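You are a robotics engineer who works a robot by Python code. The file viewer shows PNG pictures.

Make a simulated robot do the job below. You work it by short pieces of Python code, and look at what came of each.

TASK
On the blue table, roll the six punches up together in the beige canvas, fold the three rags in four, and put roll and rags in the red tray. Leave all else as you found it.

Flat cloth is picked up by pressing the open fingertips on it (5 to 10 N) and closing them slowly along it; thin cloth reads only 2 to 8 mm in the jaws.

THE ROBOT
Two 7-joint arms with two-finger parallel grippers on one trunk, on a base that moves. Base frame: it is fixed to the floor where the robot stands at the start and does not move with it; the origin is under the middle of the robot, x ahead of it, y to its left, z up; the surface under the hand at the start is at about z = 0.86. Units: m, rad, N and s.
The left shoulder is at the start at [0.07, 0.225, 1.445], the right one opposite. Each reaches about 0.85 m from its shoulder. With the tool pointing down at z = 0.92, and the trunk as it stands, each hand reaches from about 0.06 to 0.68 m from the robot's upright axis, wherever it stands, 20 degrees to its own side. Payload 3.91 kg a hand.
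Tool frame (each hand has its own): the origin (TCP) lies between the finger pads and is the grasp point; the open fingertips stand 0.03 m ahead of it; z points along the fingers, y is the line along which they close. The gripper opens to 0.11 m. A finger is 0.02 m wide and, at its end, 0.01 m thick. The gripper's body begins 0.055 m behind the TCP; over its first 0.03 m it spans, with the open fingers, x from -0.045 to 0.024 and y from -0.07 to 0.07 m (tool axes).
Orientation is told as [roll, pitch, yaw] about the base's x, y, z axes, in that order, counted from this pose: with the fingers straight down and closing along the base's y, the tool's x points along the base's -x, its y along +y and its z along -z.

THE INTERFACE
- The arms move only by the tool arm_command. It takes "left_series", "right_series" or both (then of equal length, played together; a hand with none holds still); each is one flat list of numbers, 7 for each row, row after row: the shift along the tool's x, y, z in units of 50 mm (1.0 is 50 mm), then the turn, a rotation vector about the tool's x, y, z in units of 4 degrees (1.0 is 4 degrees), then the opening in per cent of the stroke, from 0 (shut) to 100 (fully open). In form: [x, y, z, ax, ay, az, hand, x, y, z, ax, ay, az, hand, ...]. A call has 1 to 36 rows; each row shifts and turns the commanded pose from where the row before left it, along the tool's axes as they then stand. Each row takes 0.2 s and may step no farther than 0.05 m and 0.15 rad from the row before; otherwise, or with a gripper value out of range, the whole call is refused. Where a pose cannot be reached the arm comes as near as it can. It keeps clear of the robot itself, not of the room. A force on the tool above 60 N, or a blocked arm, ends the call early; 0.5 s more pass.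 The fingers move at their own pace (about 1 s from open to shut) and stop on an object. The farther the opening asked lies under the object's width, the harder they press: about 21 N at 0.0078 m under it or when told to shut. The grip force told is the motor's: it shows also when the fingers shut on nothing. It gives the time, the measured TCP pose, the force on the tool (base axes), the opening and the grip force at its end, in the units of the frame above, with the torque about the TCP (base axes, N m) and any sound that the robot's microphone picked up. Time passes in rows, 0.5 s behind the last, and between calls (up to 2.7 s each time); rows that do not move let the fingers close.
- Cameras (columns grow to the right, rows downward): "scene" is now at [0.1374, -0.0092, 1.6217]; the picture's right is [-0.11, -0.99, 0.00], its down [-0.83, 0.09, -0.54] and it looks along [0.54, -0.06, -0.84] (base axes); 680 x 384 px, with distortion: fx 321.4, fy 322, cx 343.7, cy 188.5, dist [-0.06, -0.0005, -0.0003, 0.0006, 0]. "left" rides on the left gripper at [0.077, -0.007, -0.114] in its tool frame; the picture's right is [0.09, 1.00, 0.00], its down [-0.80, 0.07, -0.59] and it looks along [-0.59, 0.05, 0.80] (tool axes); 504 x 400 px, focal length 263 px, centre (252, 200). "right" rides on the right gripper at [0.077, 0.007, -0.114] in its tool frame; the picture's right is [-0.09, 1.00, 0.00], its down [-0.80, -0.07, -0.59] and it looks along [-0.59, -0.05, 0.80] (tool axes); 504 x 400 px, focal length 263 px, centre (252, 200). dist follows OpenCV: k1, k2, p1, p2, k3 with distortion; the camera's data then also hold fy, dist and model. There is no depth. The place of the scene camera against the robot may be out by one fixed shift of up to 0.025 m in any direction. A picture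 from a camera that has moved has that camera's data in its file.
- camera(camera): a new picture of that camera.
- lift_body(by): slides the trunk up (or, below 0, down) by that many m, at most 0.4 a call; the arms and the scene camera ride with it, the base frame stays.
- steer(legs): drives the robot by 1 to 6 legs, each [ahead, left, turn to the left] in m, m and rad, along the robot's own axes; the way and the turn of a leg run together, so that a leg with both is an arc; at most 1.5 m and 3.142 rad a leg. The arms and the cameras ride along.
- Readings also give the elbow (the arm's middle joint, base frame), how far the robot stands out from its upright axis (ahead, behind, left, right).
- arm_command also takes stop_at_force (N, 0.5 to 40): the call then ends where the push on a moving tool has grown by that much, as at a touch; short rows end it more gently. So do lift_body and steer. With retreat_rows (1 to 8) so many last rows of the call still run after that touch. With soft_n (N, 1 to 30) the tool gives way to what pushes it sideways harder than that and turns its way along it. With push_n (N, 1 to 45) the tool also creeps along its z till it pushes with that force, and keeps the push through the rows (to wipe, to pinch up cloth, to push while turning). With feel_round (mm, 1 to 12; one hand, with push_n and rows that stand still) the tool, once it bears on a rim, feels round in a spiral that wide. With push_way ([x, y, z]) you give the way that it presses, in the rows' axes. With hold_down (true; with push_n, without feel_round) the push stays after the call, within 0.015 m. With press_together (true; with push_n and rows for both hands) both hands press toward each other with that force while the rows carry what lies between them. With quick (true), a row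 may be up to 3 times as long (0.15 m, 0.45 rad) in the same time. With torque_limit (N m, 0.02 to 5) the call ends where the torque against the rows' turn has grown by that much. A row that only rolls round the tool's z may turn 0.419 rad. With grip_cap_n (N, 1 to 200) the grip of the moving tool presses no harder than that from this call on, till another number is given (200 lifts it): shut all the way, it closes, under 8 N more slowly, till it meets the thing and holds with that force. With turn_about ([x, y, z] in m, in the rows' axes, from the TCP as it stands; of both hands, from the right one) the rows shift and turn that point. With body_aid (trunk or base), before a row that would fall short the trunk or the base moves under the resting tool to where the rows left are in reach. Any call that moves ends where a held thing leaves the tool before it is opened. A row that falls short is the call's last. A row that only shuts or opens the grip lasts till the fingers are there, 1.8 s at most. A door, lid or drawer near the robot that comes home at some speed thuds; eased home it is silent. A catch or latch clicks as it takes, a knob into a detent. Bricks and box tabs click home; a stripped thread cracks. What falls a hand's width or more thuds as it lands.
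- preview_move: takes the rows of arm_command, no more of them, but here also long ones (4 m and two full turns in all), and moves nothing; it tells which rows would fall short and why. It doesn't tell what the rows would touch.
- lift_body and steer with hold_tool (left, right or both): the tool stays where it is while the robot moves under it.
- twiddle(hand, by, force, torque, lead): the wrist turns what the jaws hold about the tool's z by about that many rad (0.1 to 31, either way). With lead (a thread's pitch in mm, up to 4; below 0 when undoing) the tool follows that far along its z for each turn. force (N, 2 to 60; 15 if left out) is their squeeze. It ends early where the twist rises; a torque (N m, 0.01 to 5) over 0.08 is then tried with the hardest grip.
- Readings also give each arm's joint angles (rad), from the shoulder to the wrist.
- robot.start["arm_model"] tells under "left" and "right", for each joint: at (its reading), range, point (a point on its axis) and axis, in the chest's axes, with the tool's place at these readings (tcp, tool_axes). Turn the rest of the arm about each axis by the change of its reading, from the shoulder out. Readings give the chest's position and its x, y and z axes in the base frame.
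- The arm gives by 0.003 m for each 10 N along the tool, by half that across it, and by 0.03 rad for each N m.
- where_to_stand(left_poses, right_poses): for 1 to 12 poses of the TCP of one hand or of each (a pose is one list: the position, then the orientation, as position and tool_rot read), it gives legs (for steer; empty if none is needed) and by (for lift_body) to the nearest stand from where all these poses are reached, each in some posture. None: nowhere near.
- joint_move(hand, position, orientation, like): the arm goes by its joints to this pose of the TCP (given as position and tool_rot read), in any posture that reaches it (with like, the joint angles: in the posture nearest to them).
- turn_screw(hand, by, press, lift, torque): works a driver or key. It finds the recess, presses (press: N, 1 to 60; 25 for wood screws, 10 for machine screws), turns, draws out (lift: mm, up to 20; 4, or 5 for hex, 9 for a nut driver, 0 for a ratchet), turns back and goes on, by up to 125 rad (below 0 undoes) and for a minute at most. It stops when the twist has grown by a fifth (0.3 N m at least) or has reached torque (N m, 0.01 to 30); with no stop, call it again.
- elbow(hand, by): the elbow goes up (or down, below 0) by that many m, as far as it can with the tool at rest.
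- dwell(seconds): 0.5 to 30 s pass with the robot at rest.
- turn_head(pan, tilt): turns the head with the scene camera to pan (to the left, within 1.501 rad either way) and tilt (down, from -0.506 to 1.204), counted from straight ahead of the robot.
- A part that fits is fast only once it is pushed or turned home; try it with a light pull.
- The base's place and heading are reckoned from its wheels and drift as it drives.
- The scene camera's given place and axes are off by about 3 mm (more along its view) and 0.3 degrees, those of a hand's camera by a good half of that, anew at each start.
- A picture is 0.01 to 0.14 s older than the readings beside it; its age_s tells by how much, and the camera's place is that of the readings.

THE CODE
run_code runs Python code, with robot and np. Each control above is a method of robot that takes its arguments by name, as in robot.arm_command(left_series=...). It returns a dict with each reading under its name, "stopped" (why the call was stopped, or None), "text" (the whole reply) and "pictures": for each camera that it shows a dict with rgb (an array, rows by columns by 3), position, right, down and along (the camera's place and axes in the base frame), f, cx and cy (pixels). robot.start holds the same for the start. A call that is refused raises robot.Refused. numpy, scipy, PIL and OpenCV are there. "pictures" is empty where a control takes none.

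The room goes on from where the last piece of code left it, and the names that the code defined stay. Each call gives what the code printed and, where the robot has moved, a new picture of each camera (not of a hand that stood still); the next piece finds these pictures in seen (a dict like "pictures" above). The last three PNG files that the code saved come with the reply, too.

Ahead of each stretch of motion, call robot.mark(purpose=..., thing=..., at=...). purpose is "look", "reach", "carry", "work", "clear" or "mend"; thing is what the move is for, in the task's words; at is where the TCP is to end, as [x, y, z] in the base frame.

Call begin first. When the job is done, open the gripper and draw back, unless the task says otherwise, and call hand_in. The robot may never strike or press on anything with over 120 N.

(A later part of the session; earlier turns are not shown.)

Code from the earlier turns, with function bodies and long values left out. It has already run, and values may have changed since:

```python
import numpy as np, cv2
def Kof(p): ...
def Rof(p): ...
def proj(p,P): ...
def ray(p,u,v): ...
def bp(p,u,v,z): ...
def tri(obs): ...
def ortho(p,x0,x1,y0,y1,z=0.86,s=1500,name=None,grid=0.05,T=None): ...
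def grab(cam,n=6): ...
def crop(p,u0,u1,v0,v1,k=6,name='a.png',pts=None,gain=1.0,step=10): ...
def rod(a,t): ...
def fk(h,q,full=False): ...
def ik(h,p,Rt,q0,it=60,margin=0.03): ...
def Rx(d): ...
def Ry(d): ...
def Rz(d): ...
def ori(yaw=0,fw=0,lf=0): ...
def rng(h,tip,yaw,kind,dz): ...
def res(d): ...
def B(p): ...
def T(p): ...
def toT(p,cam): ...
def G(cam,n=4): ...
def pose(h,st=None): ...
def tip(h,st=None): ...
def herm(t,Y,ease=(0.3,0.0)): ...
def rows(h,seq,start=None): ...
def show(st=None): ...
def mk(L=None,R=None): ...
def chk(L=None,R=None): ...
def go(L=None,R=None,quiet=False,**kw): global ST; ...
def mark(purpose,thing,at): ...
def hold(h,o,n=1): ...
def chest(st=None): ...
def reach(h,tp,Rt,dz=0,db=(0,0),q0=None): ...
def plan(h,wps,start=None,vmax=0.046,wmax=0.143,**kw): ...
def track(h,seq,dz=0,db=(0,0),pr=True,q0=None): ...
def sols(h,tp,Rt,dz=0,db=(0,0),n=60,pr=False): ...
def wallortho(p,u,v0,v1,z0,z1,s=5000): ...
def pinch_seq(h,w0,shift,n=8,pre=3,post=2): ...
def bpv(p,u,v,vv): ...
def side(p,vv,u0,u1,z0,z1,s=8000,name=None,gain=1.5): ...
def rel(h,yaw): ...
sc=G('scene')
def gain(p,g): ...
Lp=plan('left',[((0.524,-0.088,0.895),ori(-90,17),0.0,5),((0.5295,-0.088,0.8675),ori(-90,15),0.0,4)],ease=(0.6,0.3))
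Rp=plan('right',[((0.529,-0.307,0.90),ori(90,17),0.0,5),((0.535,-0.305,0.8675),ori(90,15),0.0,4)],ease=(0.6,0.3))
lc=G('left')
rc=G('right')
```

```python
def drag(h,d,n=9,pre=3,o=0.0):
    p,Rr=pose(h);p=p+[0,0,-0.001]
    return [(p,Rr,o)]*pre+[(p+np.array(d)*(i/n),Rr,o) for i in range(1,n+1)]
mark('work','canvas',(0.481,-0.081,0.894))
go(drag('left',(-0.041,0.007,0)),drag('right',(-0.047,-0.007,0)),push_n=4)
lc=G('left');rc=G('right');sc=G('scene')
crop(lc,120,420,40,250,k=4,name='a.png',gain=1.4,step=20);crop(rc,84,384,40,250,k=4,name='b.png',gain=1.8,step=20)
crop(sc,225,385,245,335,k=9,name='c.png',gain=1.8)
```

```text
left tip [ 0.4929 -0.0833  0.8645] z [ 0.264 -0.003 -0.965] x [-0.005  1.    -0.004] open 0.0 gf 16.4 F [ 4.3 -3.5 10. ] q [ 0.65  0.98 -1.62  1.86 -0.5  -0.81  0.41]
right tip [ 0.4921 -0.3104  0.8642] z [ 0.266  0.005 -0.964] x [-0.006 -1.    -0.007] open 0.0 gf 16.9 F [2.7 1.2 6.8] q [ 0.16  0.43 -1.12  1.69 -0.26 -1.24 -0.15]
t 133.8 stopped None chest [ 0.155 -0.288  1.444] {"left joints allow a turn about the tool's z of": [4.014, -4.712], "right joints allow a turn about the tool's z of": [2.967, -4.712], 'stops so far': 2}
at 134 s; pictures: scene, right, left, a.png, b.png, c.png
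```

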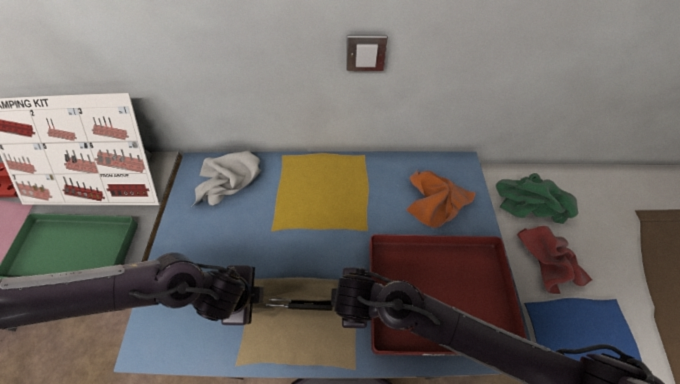

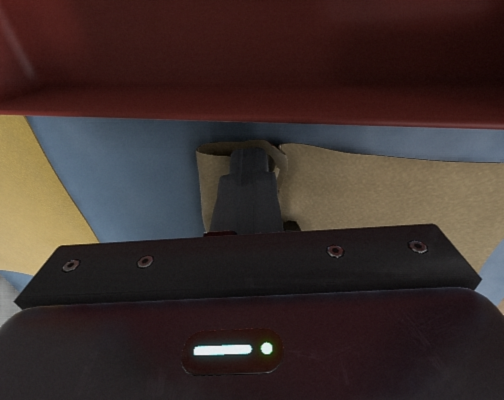

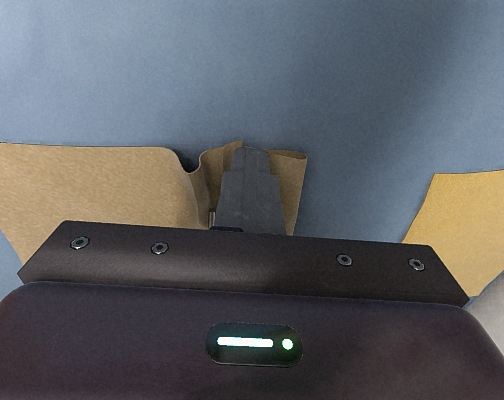

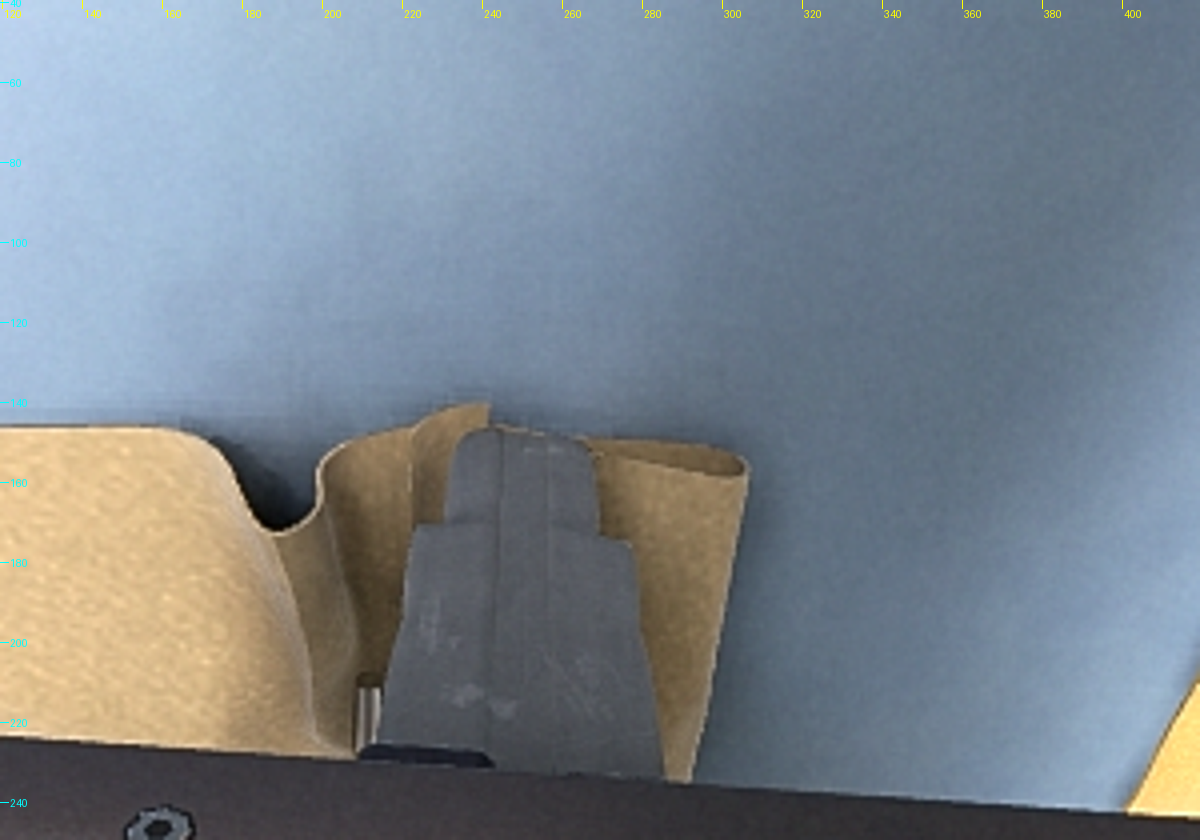

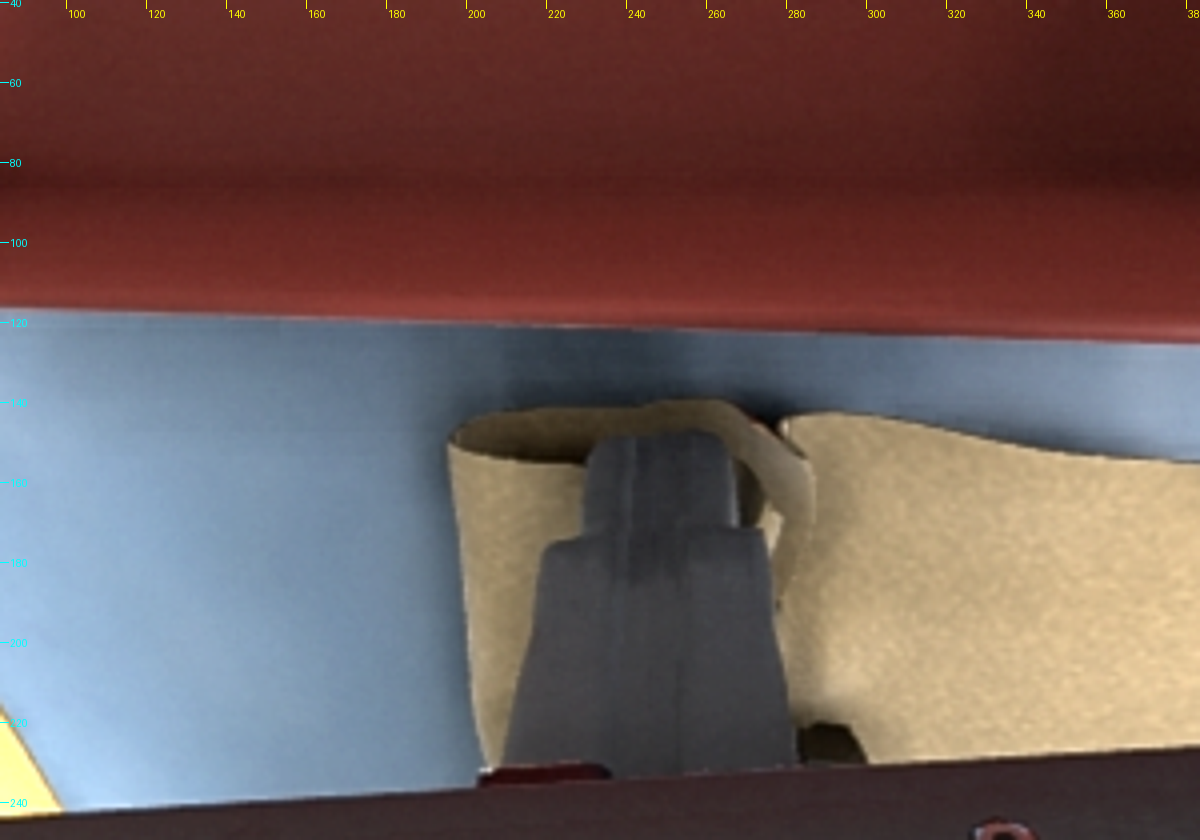

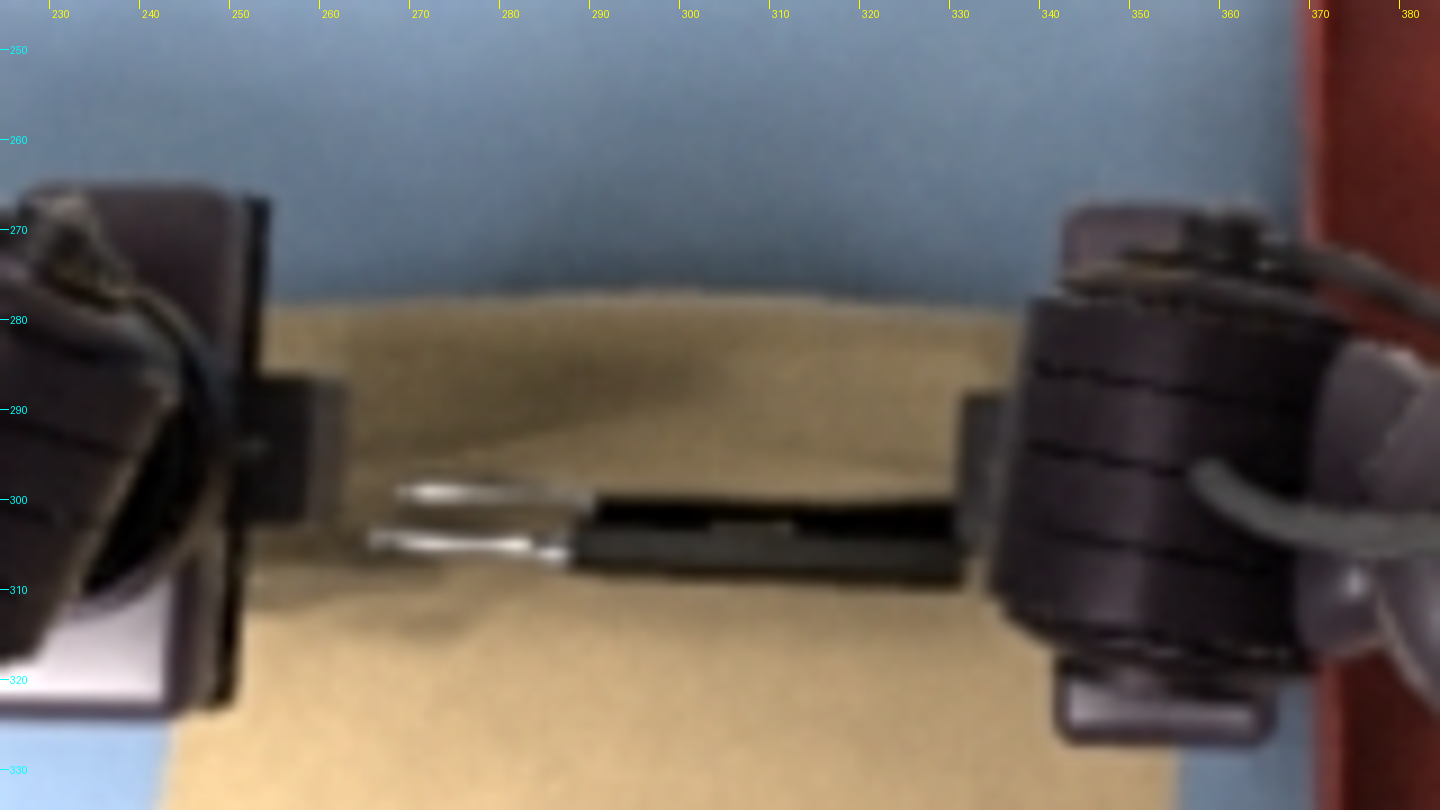

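```python
tl=tip('left');tr=tip('right')
Lp=plan('left',[(tl+[0.075,-0.004,0.0008],None,0,9)],ease=(0.4,0.2))
Rp=plan('right',[(tr+[0.078,0.004,0.0],None,0,9)],ease=(0.4,0.2))
track('left',Lp);track('right',Rp);r=chk(Lp,Rp)
mark('mend','canvas',(0.56,-0.087,0.894))
go(Lp,Rp)
lc=G('left');rc=G('right');sc=G('scene')
crop(lc,120,420,40,250,k=4,name='a.png',gain=1.4,step=20);crop(rc,84,384,40,250,k=4,name='b.png',gain=1.8,step=20)
ortho(gain(sc,1.6),0.31,0.68,-0.38,-0.02,z=0.861,s=3300,name='c.png',grid=0.01)
```

```text
left min J6 -0.79 max err 0.2 last [ 0.73  0.85 -1.53  1.66 -0.67 -0.7   0.45  0.04]
right min J6 -1.24 max err 0.3 last [ 0.23  0.28 -0.93  1.48 -0.4  -1.2  -0.23  0.04]
left 9 rows; max step 0.011 m 0.000 rad
right 9 rows; max step 0.012 m 0.000 rad
every row is in reach
left tip [ 0.5633 -0.0858  0.8644] z [ 0.255 -0.001 -0.967] x [-0.004  1.    -0.002] open 0.0 gf 16.2 F [-3.  -0.7  7.6] q [ 0.72  0.86 -1.51  1.67 -0.68 -0.71  0.44]
right tip [ 0.5663 -0.3064  0.8639] z [ 0.259  0.003 -0.966] x [ 0.    -1.    -0.003] open 0.0 gf 16.0 F [-3.4  0.9 10.6] q [ 0.22  0.29 -0.93  1.5  -0.41 -1.21 -0.23]
t 136.0 stopped None chest [ 0.153 -0.288  1.444] {"left joints allow a turn about the tool's z of": [4.014, -4.887], "right joints allow a turn about the tool's z of": [2.618, -4.538], 'stops so far': 2}
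at 136 s; pictures: scene, right, left, a.png, b.png, c.png
```

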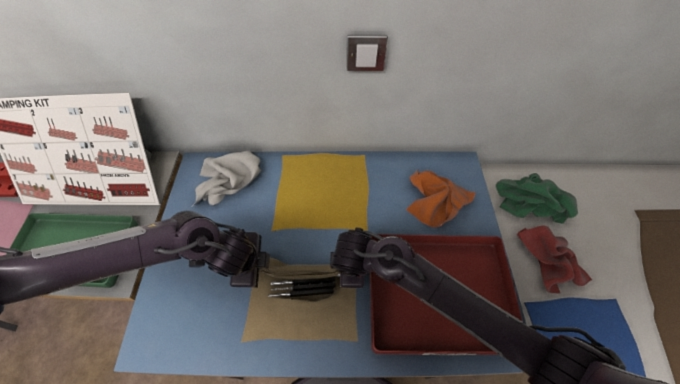

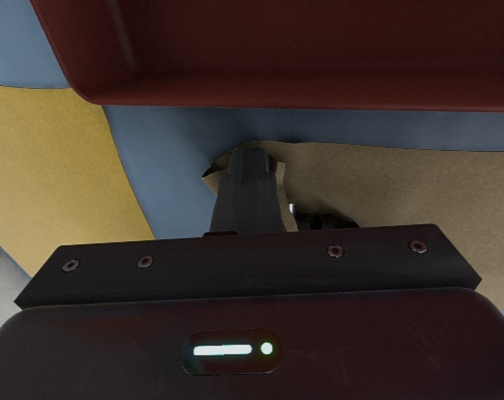

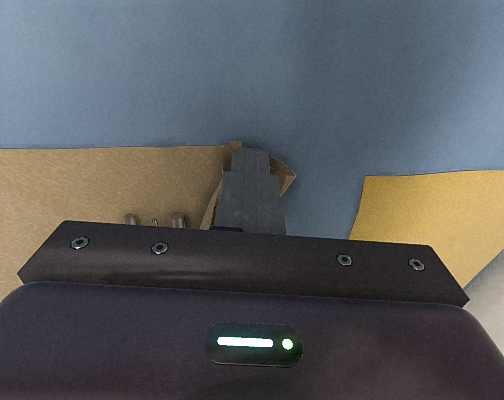

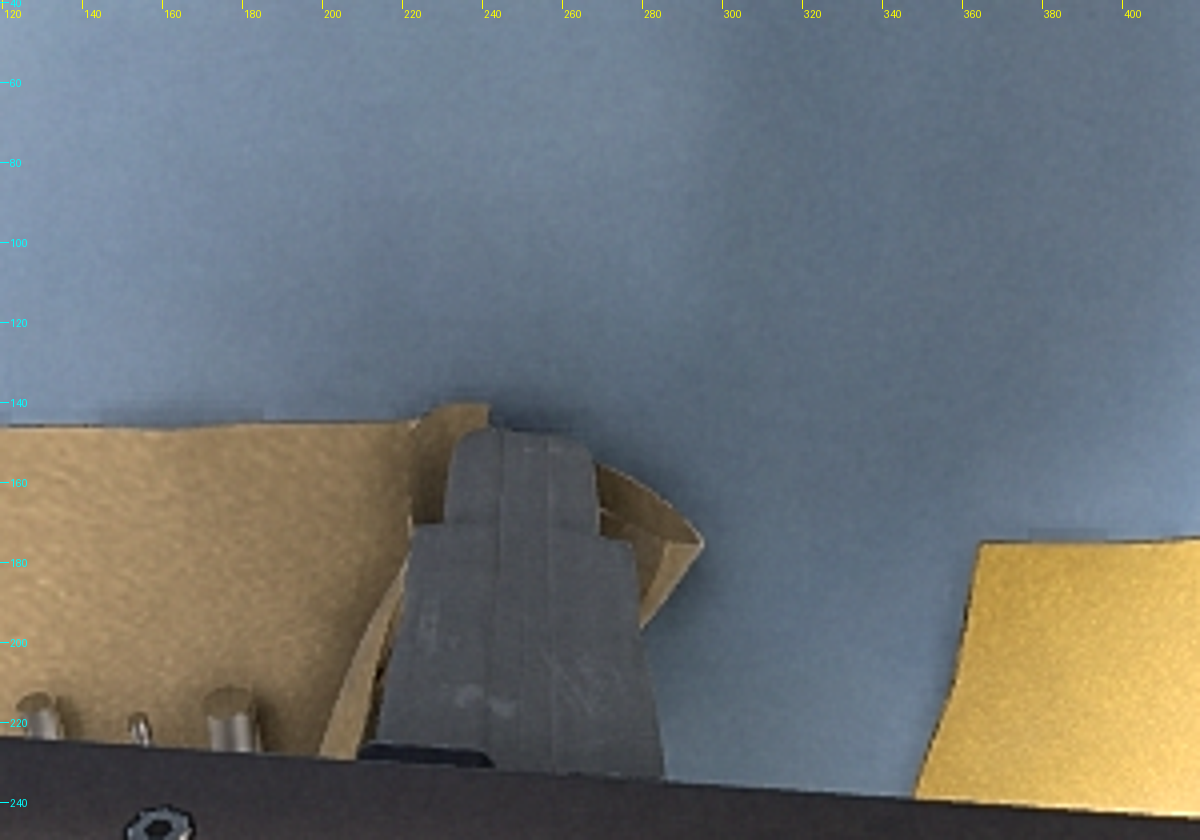

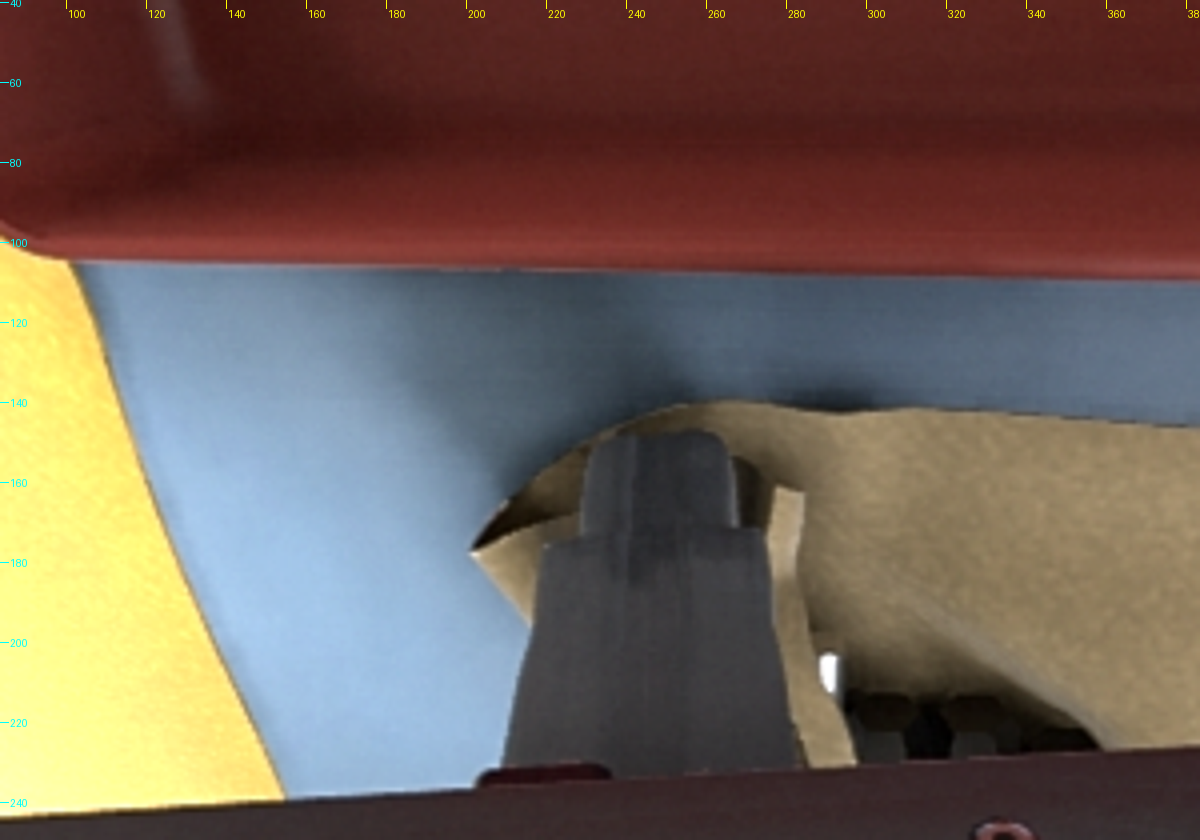

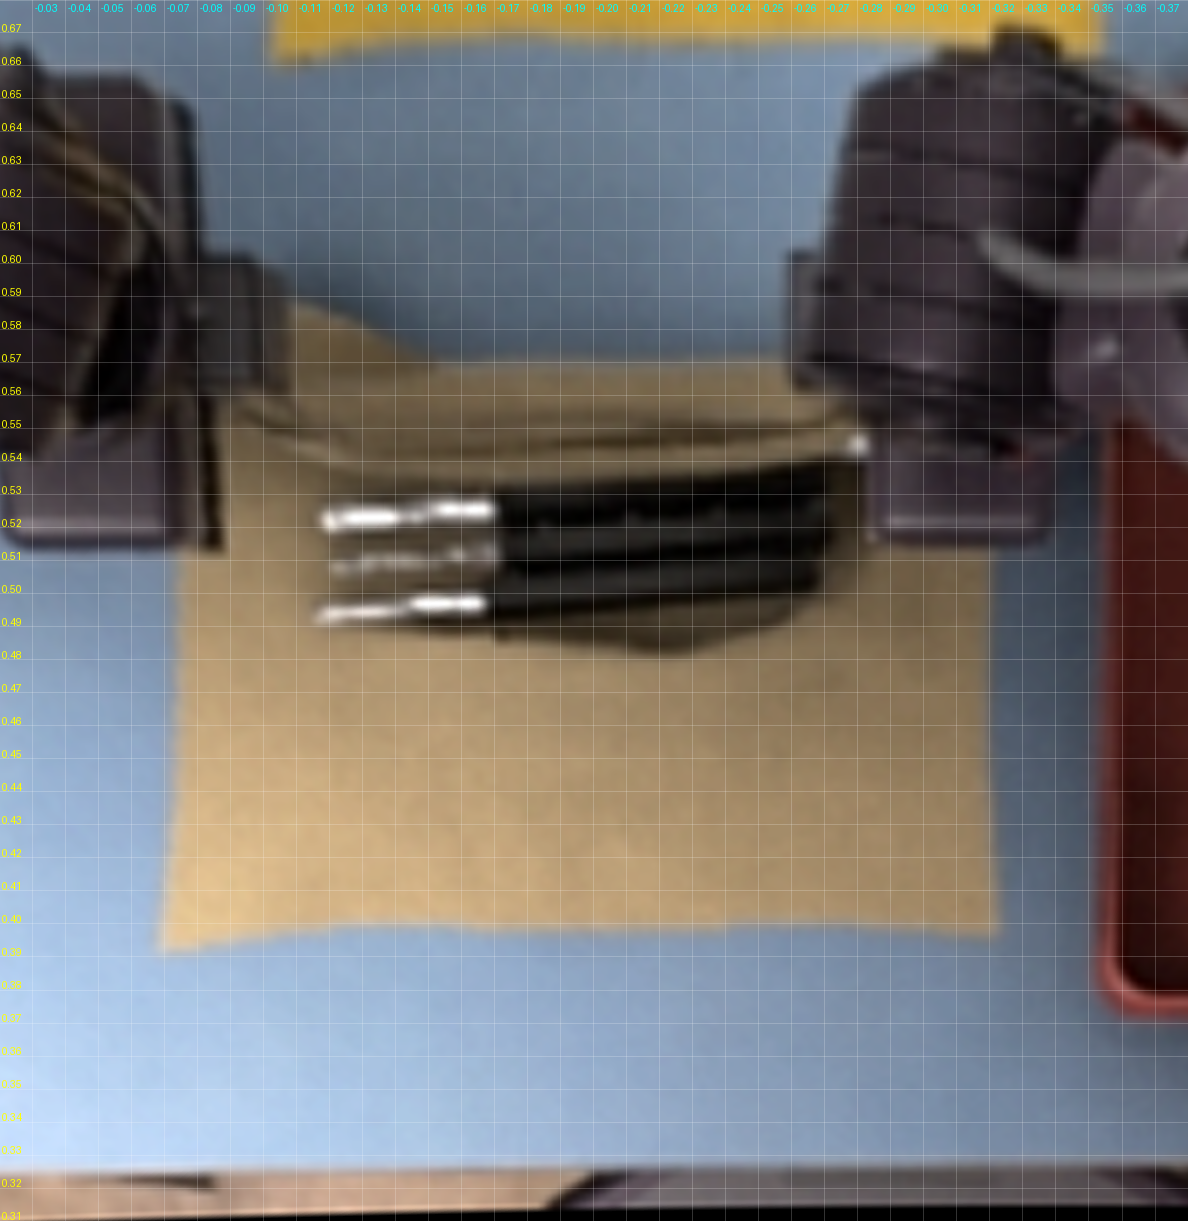

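```python
tl=tip('left');tr=tip('right')
Lp=plan('left',[(tl+[0,0,0.015],None,0,2),((0.54,-0.075,0.94),ori(-90,10,-8),0.03,5)],ease=(0.4,0.2))
Rp=plan('right',[(tr+[0,0,0.015],None,0,2),((0.54,-0.325,0.945),ori(90,10,8),0.03,5)],ease=(0.4,0.2))
track('left',Lp);track('right',Rp);r=chk(Lp,Rp)
mark('clear','canvas',(0.535,-0.07,0.97))
go(Lp,Rp)
lc=G('left');rc=G('right');sc=G('scene',8)
crop(lc,100,400,40,250,k=4,name='a.png',gain=1.4,step=20);crop(rc,104,404,40,250,k=4,name='b.png',gain=1.8,step=20)
ortho(gain(sc,1.6),0.36,0.66,-0.38,-0.02,z=0.867,s=3600,name='c.png',grid=0.01)
```

```text
left min J6 -0.71 max err 0.3 last [ 0.77  1.06 -1.4   1.9  -0.89 -0.5   0.57  0.18]
right min J6 -1.42 max err 0.1 last [-0.09  0.09 -0.37  1.8  -0.83 -1.42 -0.34  0.03]
left 7 rows; max step 0.017 m 0.042 rad
right 7 rows; max step 0.019 m 0.043 rad
every row is in reach
left tip [ 0.5416 -0.0741  0.9366] z [ 0.178 -0.133 -0.975] x [-0.004  0.991 -0.136] open 0.0304 gf 0.0 F [-0.6 -0.8 -2.3] q [ 0.78  1.07 -1.43  1.91 -0.87 -0.52  0.58]
right tip [ 0.5422 -0.3261  0.9411] z [ 0.171  0.128 -0.977] x [-0.004 -0.991 -0.131] open 0.03 gf 0.1 F [0.4 0.3 0.4] q [-0.09  0.11 -0.39  1.8  -0.81 -1.41 -0.33]
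t 138.0 stopped None chest [ 0.156 -0.287  1.445] {"left joints allow a turn about the tool's z of": [3.84, -2.618], "right joints allow a turn about the tool's z of": [3.84, -4.538], 'stops so far': 2}
at 138 s; pictures: scene, right, left, a.png, b.png, c.png
```

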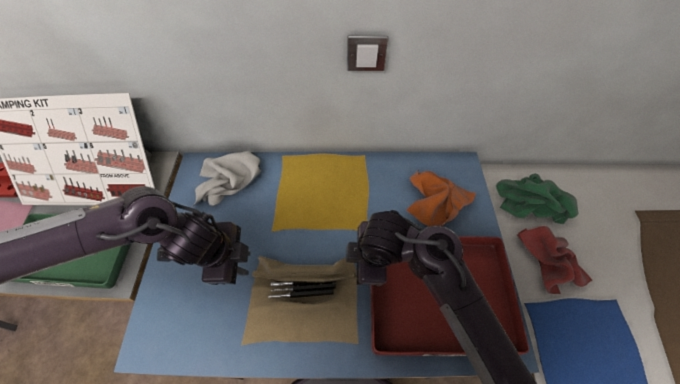

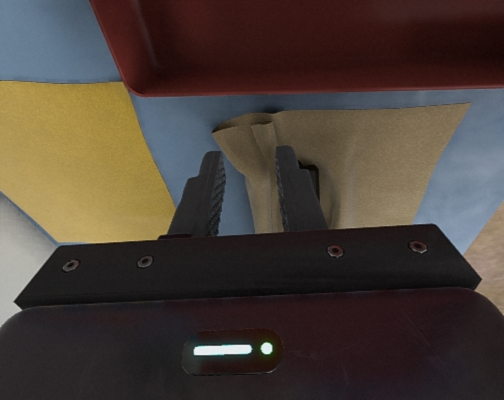

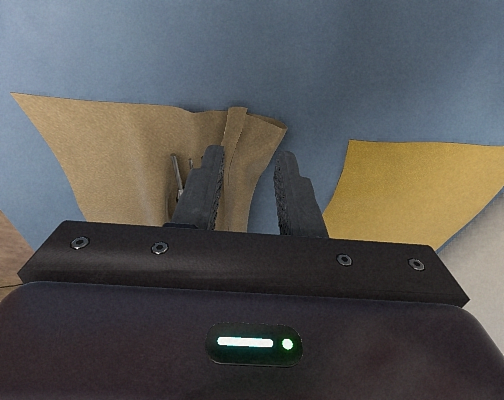

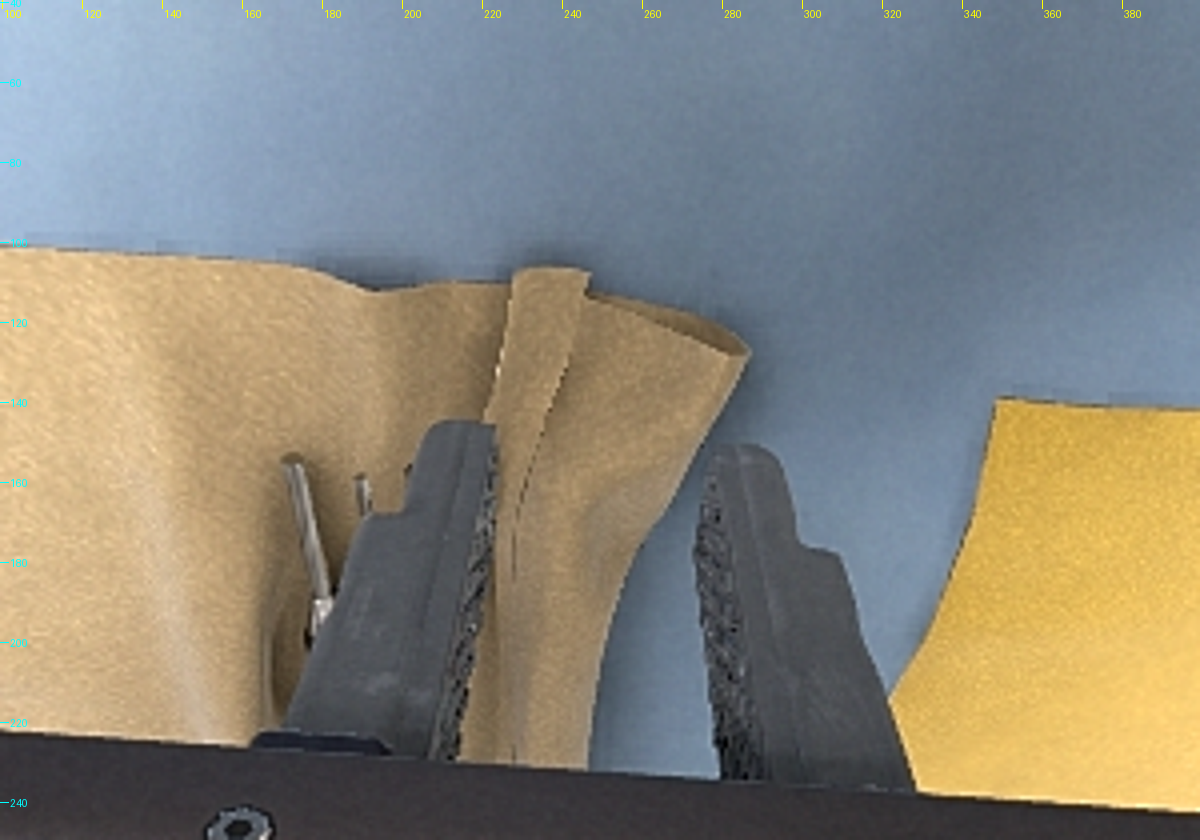

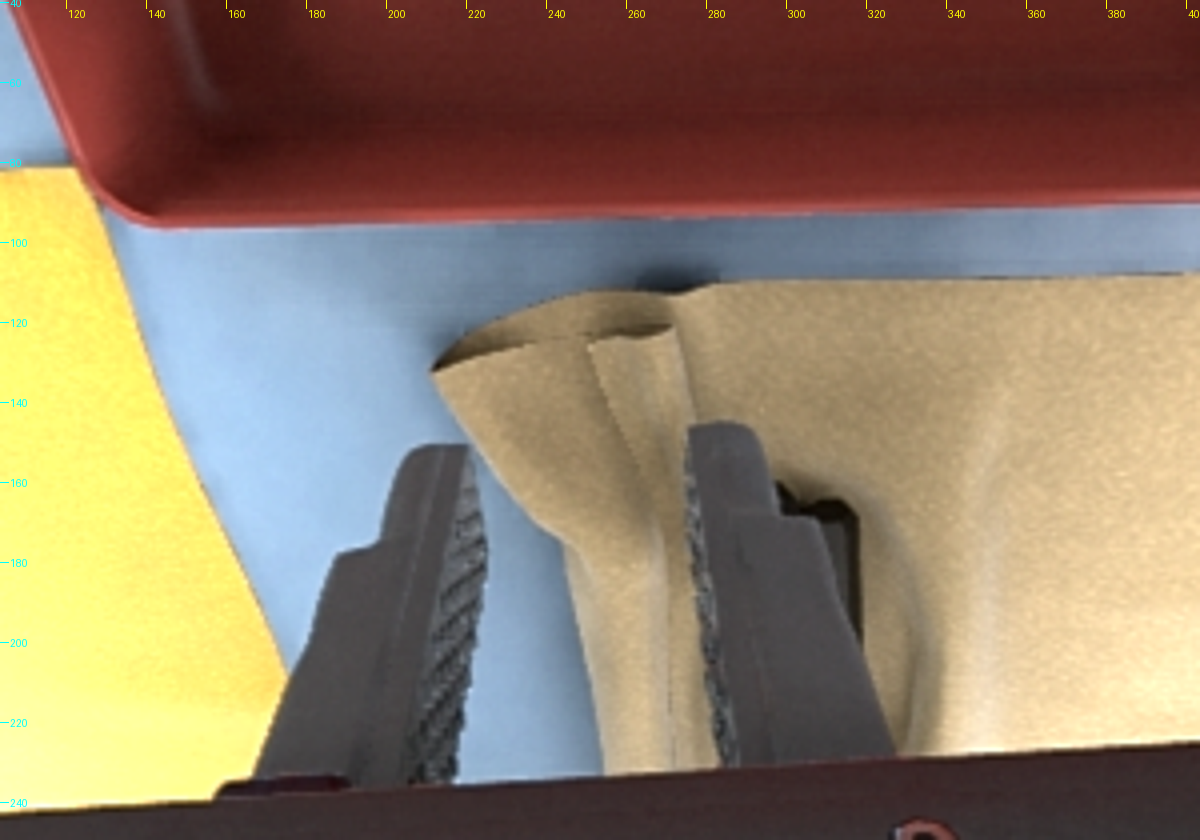

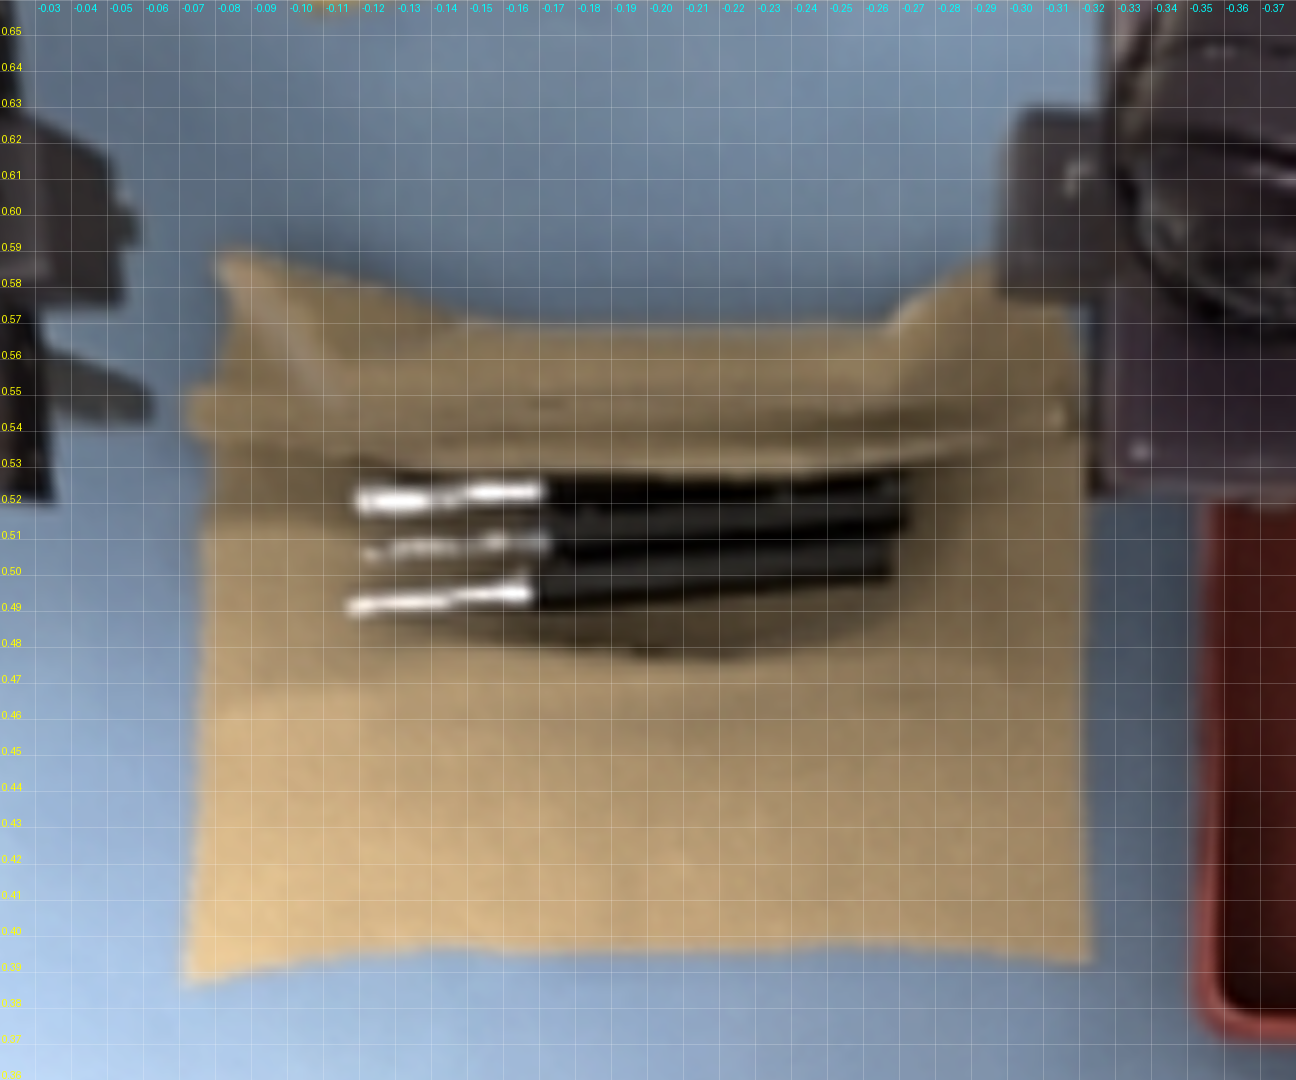

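```python
ortho(gain(lc,1.4),0.47,0.62,-0.20,-0.04,z=0.865,s=6500,name='a.png',grid=0.01);ortho(gain(rc,1.9),0.47,0.62,-0.35,-0.19,z=0.865,s=6500,name='b.png',grid=0.01)
print(lc['position'],rc['position'])
crop(sc,235,375,245,325,k=11,name='c.png',gain=1.8)
```

```text
[0.50908647 0.0206023  1.0664    ] [ 0.51120289 -0.42027712  1.0712    ]
at 138 s; pictures: a.png, b.png, c.png
```

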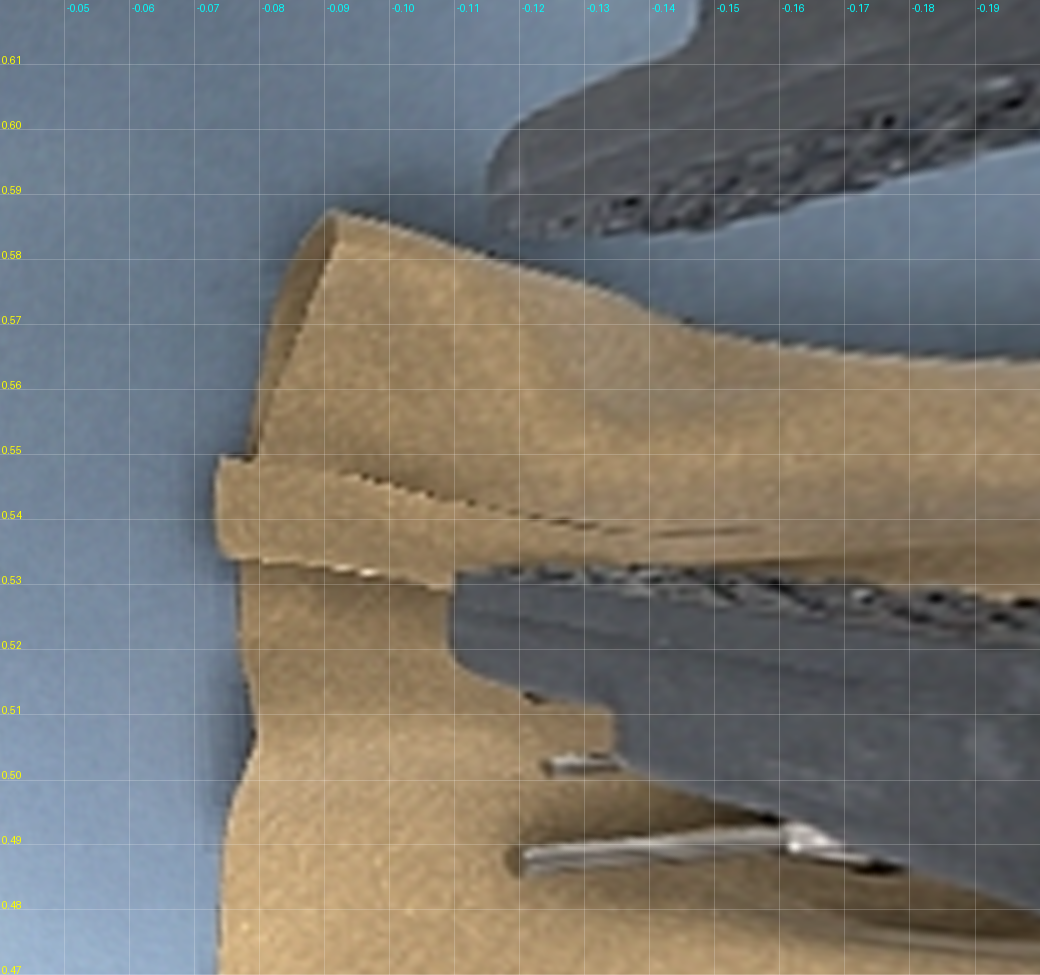

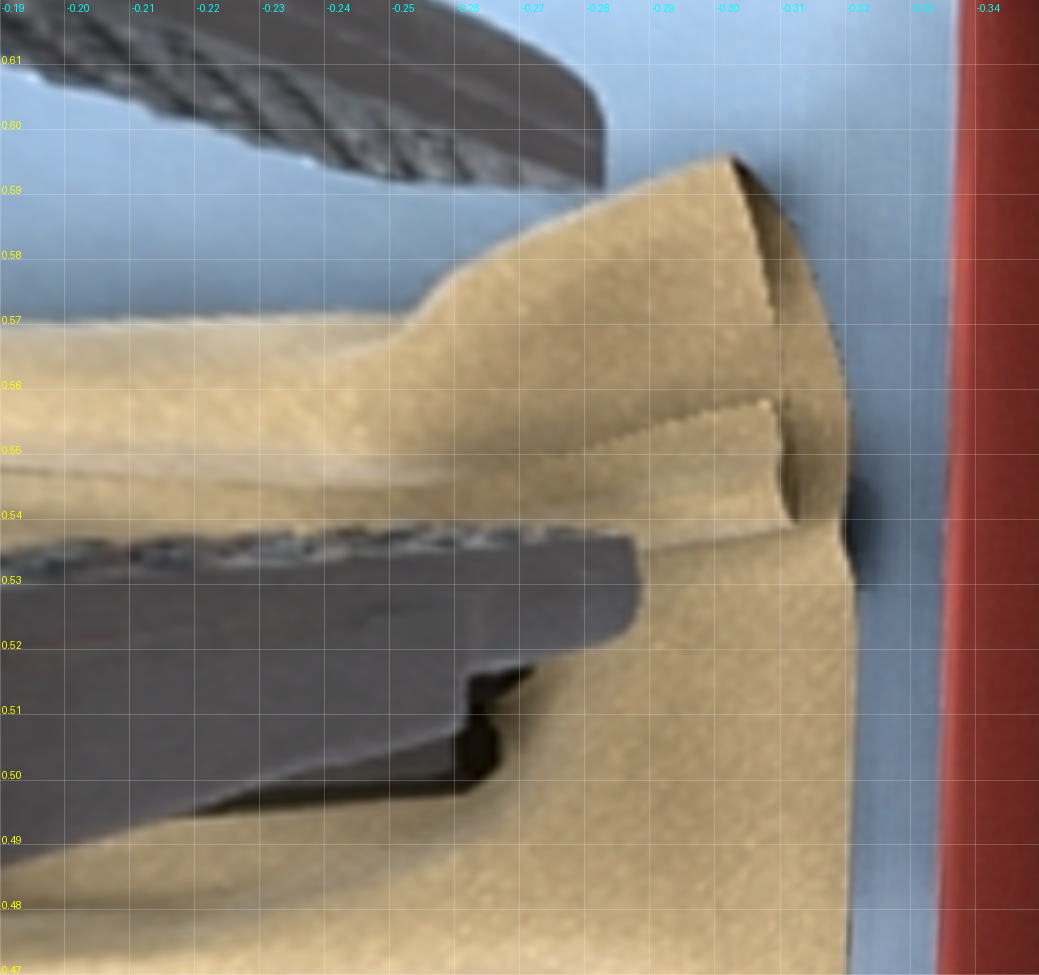

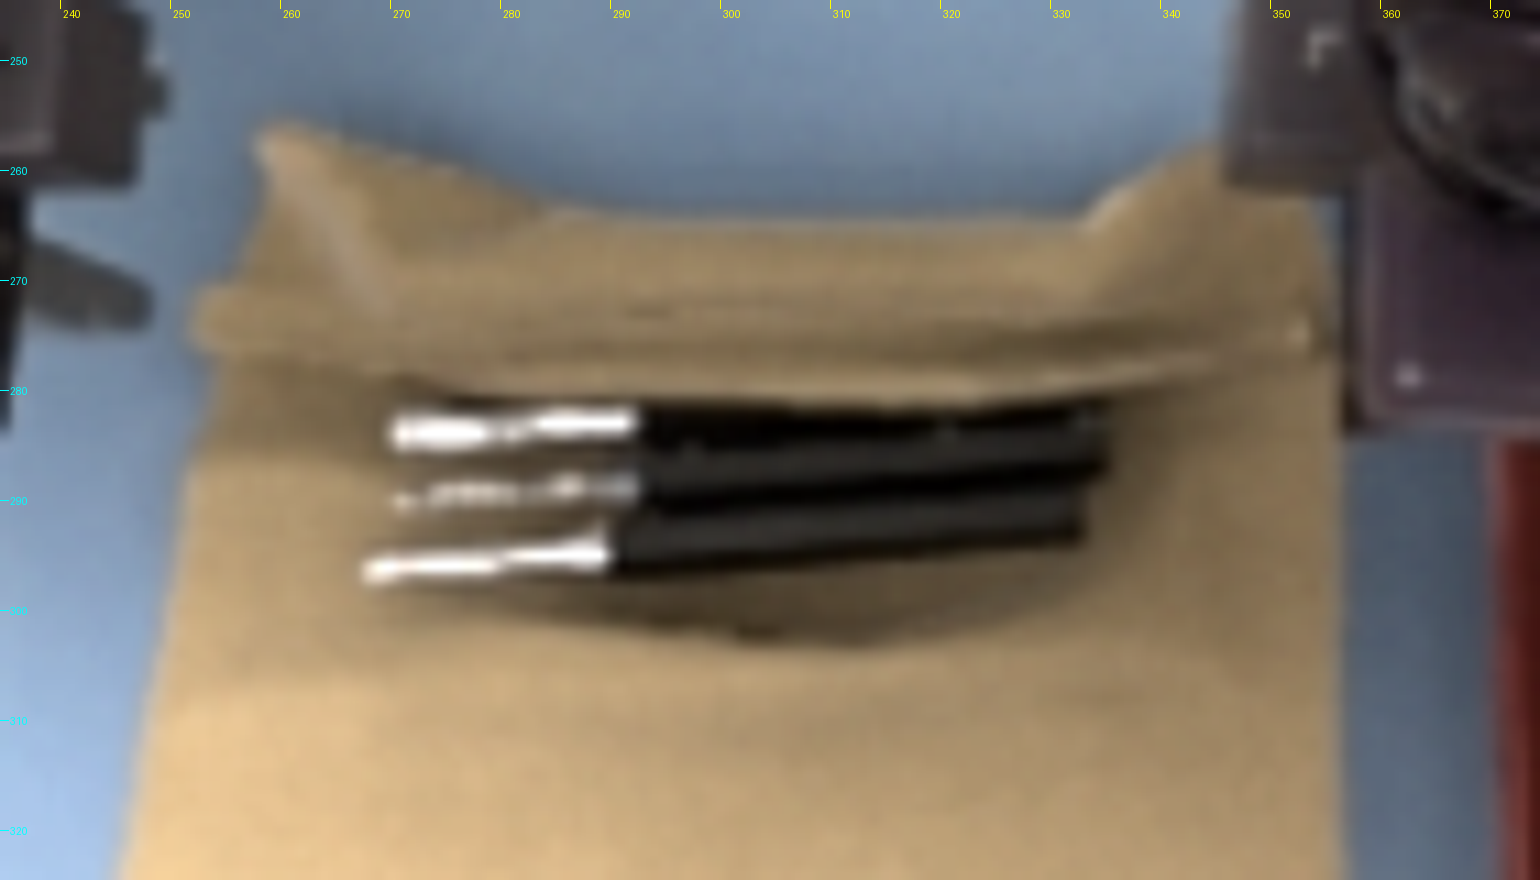

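```python
Lp=plan('left',[((0.539,-0.094,0.885),ori(-92,0),0.025,5),((0.539,-0.095,0.8642),ori(-92,0),0.025,4),(None,None,0.0,6),(None,None,0.0,2)],ease=(0.6,0.3))
Rp=plan('right',[((0.5465,-0.302,0.885),ori(95,0),0.028,5),((0.5465,-0.301,0.8645),ori(95,0),0.028,4),(None,None,0.0,6),(None,None,0.0,2)],ease=(0.6,0.3))
track('left',Lp);track('right',Rp);r=chk(Lp,Rp)
mark('reach','canvas',(0.539,-0.095,0.894))
go(Lp,Rp)
lc=G('left');rc=G('right');sc=G('scene')
crop(lc,120,380,70,250,k=5,name='a.png',gain=1.4,step=20);crop(rc,124,384,70,250,k=5,name='b.png',gain=1.8,step=20)
```

```text
left min J6 -0.53 max err 0.2 last [ 0.8   0.73 -1.49  1.53 -1.05 -0.53  0.59  0.02]
right min J6 -1.50 max err 0.3 last [ 0.14  0.04 -0.56  1.35 -0.74 -1.41 -0.38  0.03]
left 17 rows; max step 0.014 m 0.060 rad
right 17 rows; max step 0.015 m 0.062 rad
every row is in reach
left tip [ 0.5391 -0.0945  0.8637] z [-0.004  0.004 -1.   ] x [0.04  0.999 0.004] open 0.002 gf 20.3 F [ 0.5 -0.6  0.3] q [ 0.79  0.74 -1.48  1.54 -1.06 -0.54  0.59]
right tip [ 0.5462 -0.3012  0.8643] z [ 0.005  0.    -1.   ] x [ 0.09  -0.996  0.   ] open 0.0077 gf 12.9 F [ 0.4 -0.6  0.1] q [ 0.13  0.05 -0.56  1.37 -0.73 -1.41 -0.38]
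t 143.4 stopped None chest [ 0.157 -0.287  1.445] {'left_mean force': [0.73, 0.01, 0.77], 'right_mean force': [0.41, -0.5, 0.17], "left joints allow a turn about the tool's z of": [4.014, -5.411], "right joints allow a turn about the tool's z of": [2.967, -4.363], 'stops so far': 2}
at 143 s; pictures: scene, right, left, a.png, b.png
```

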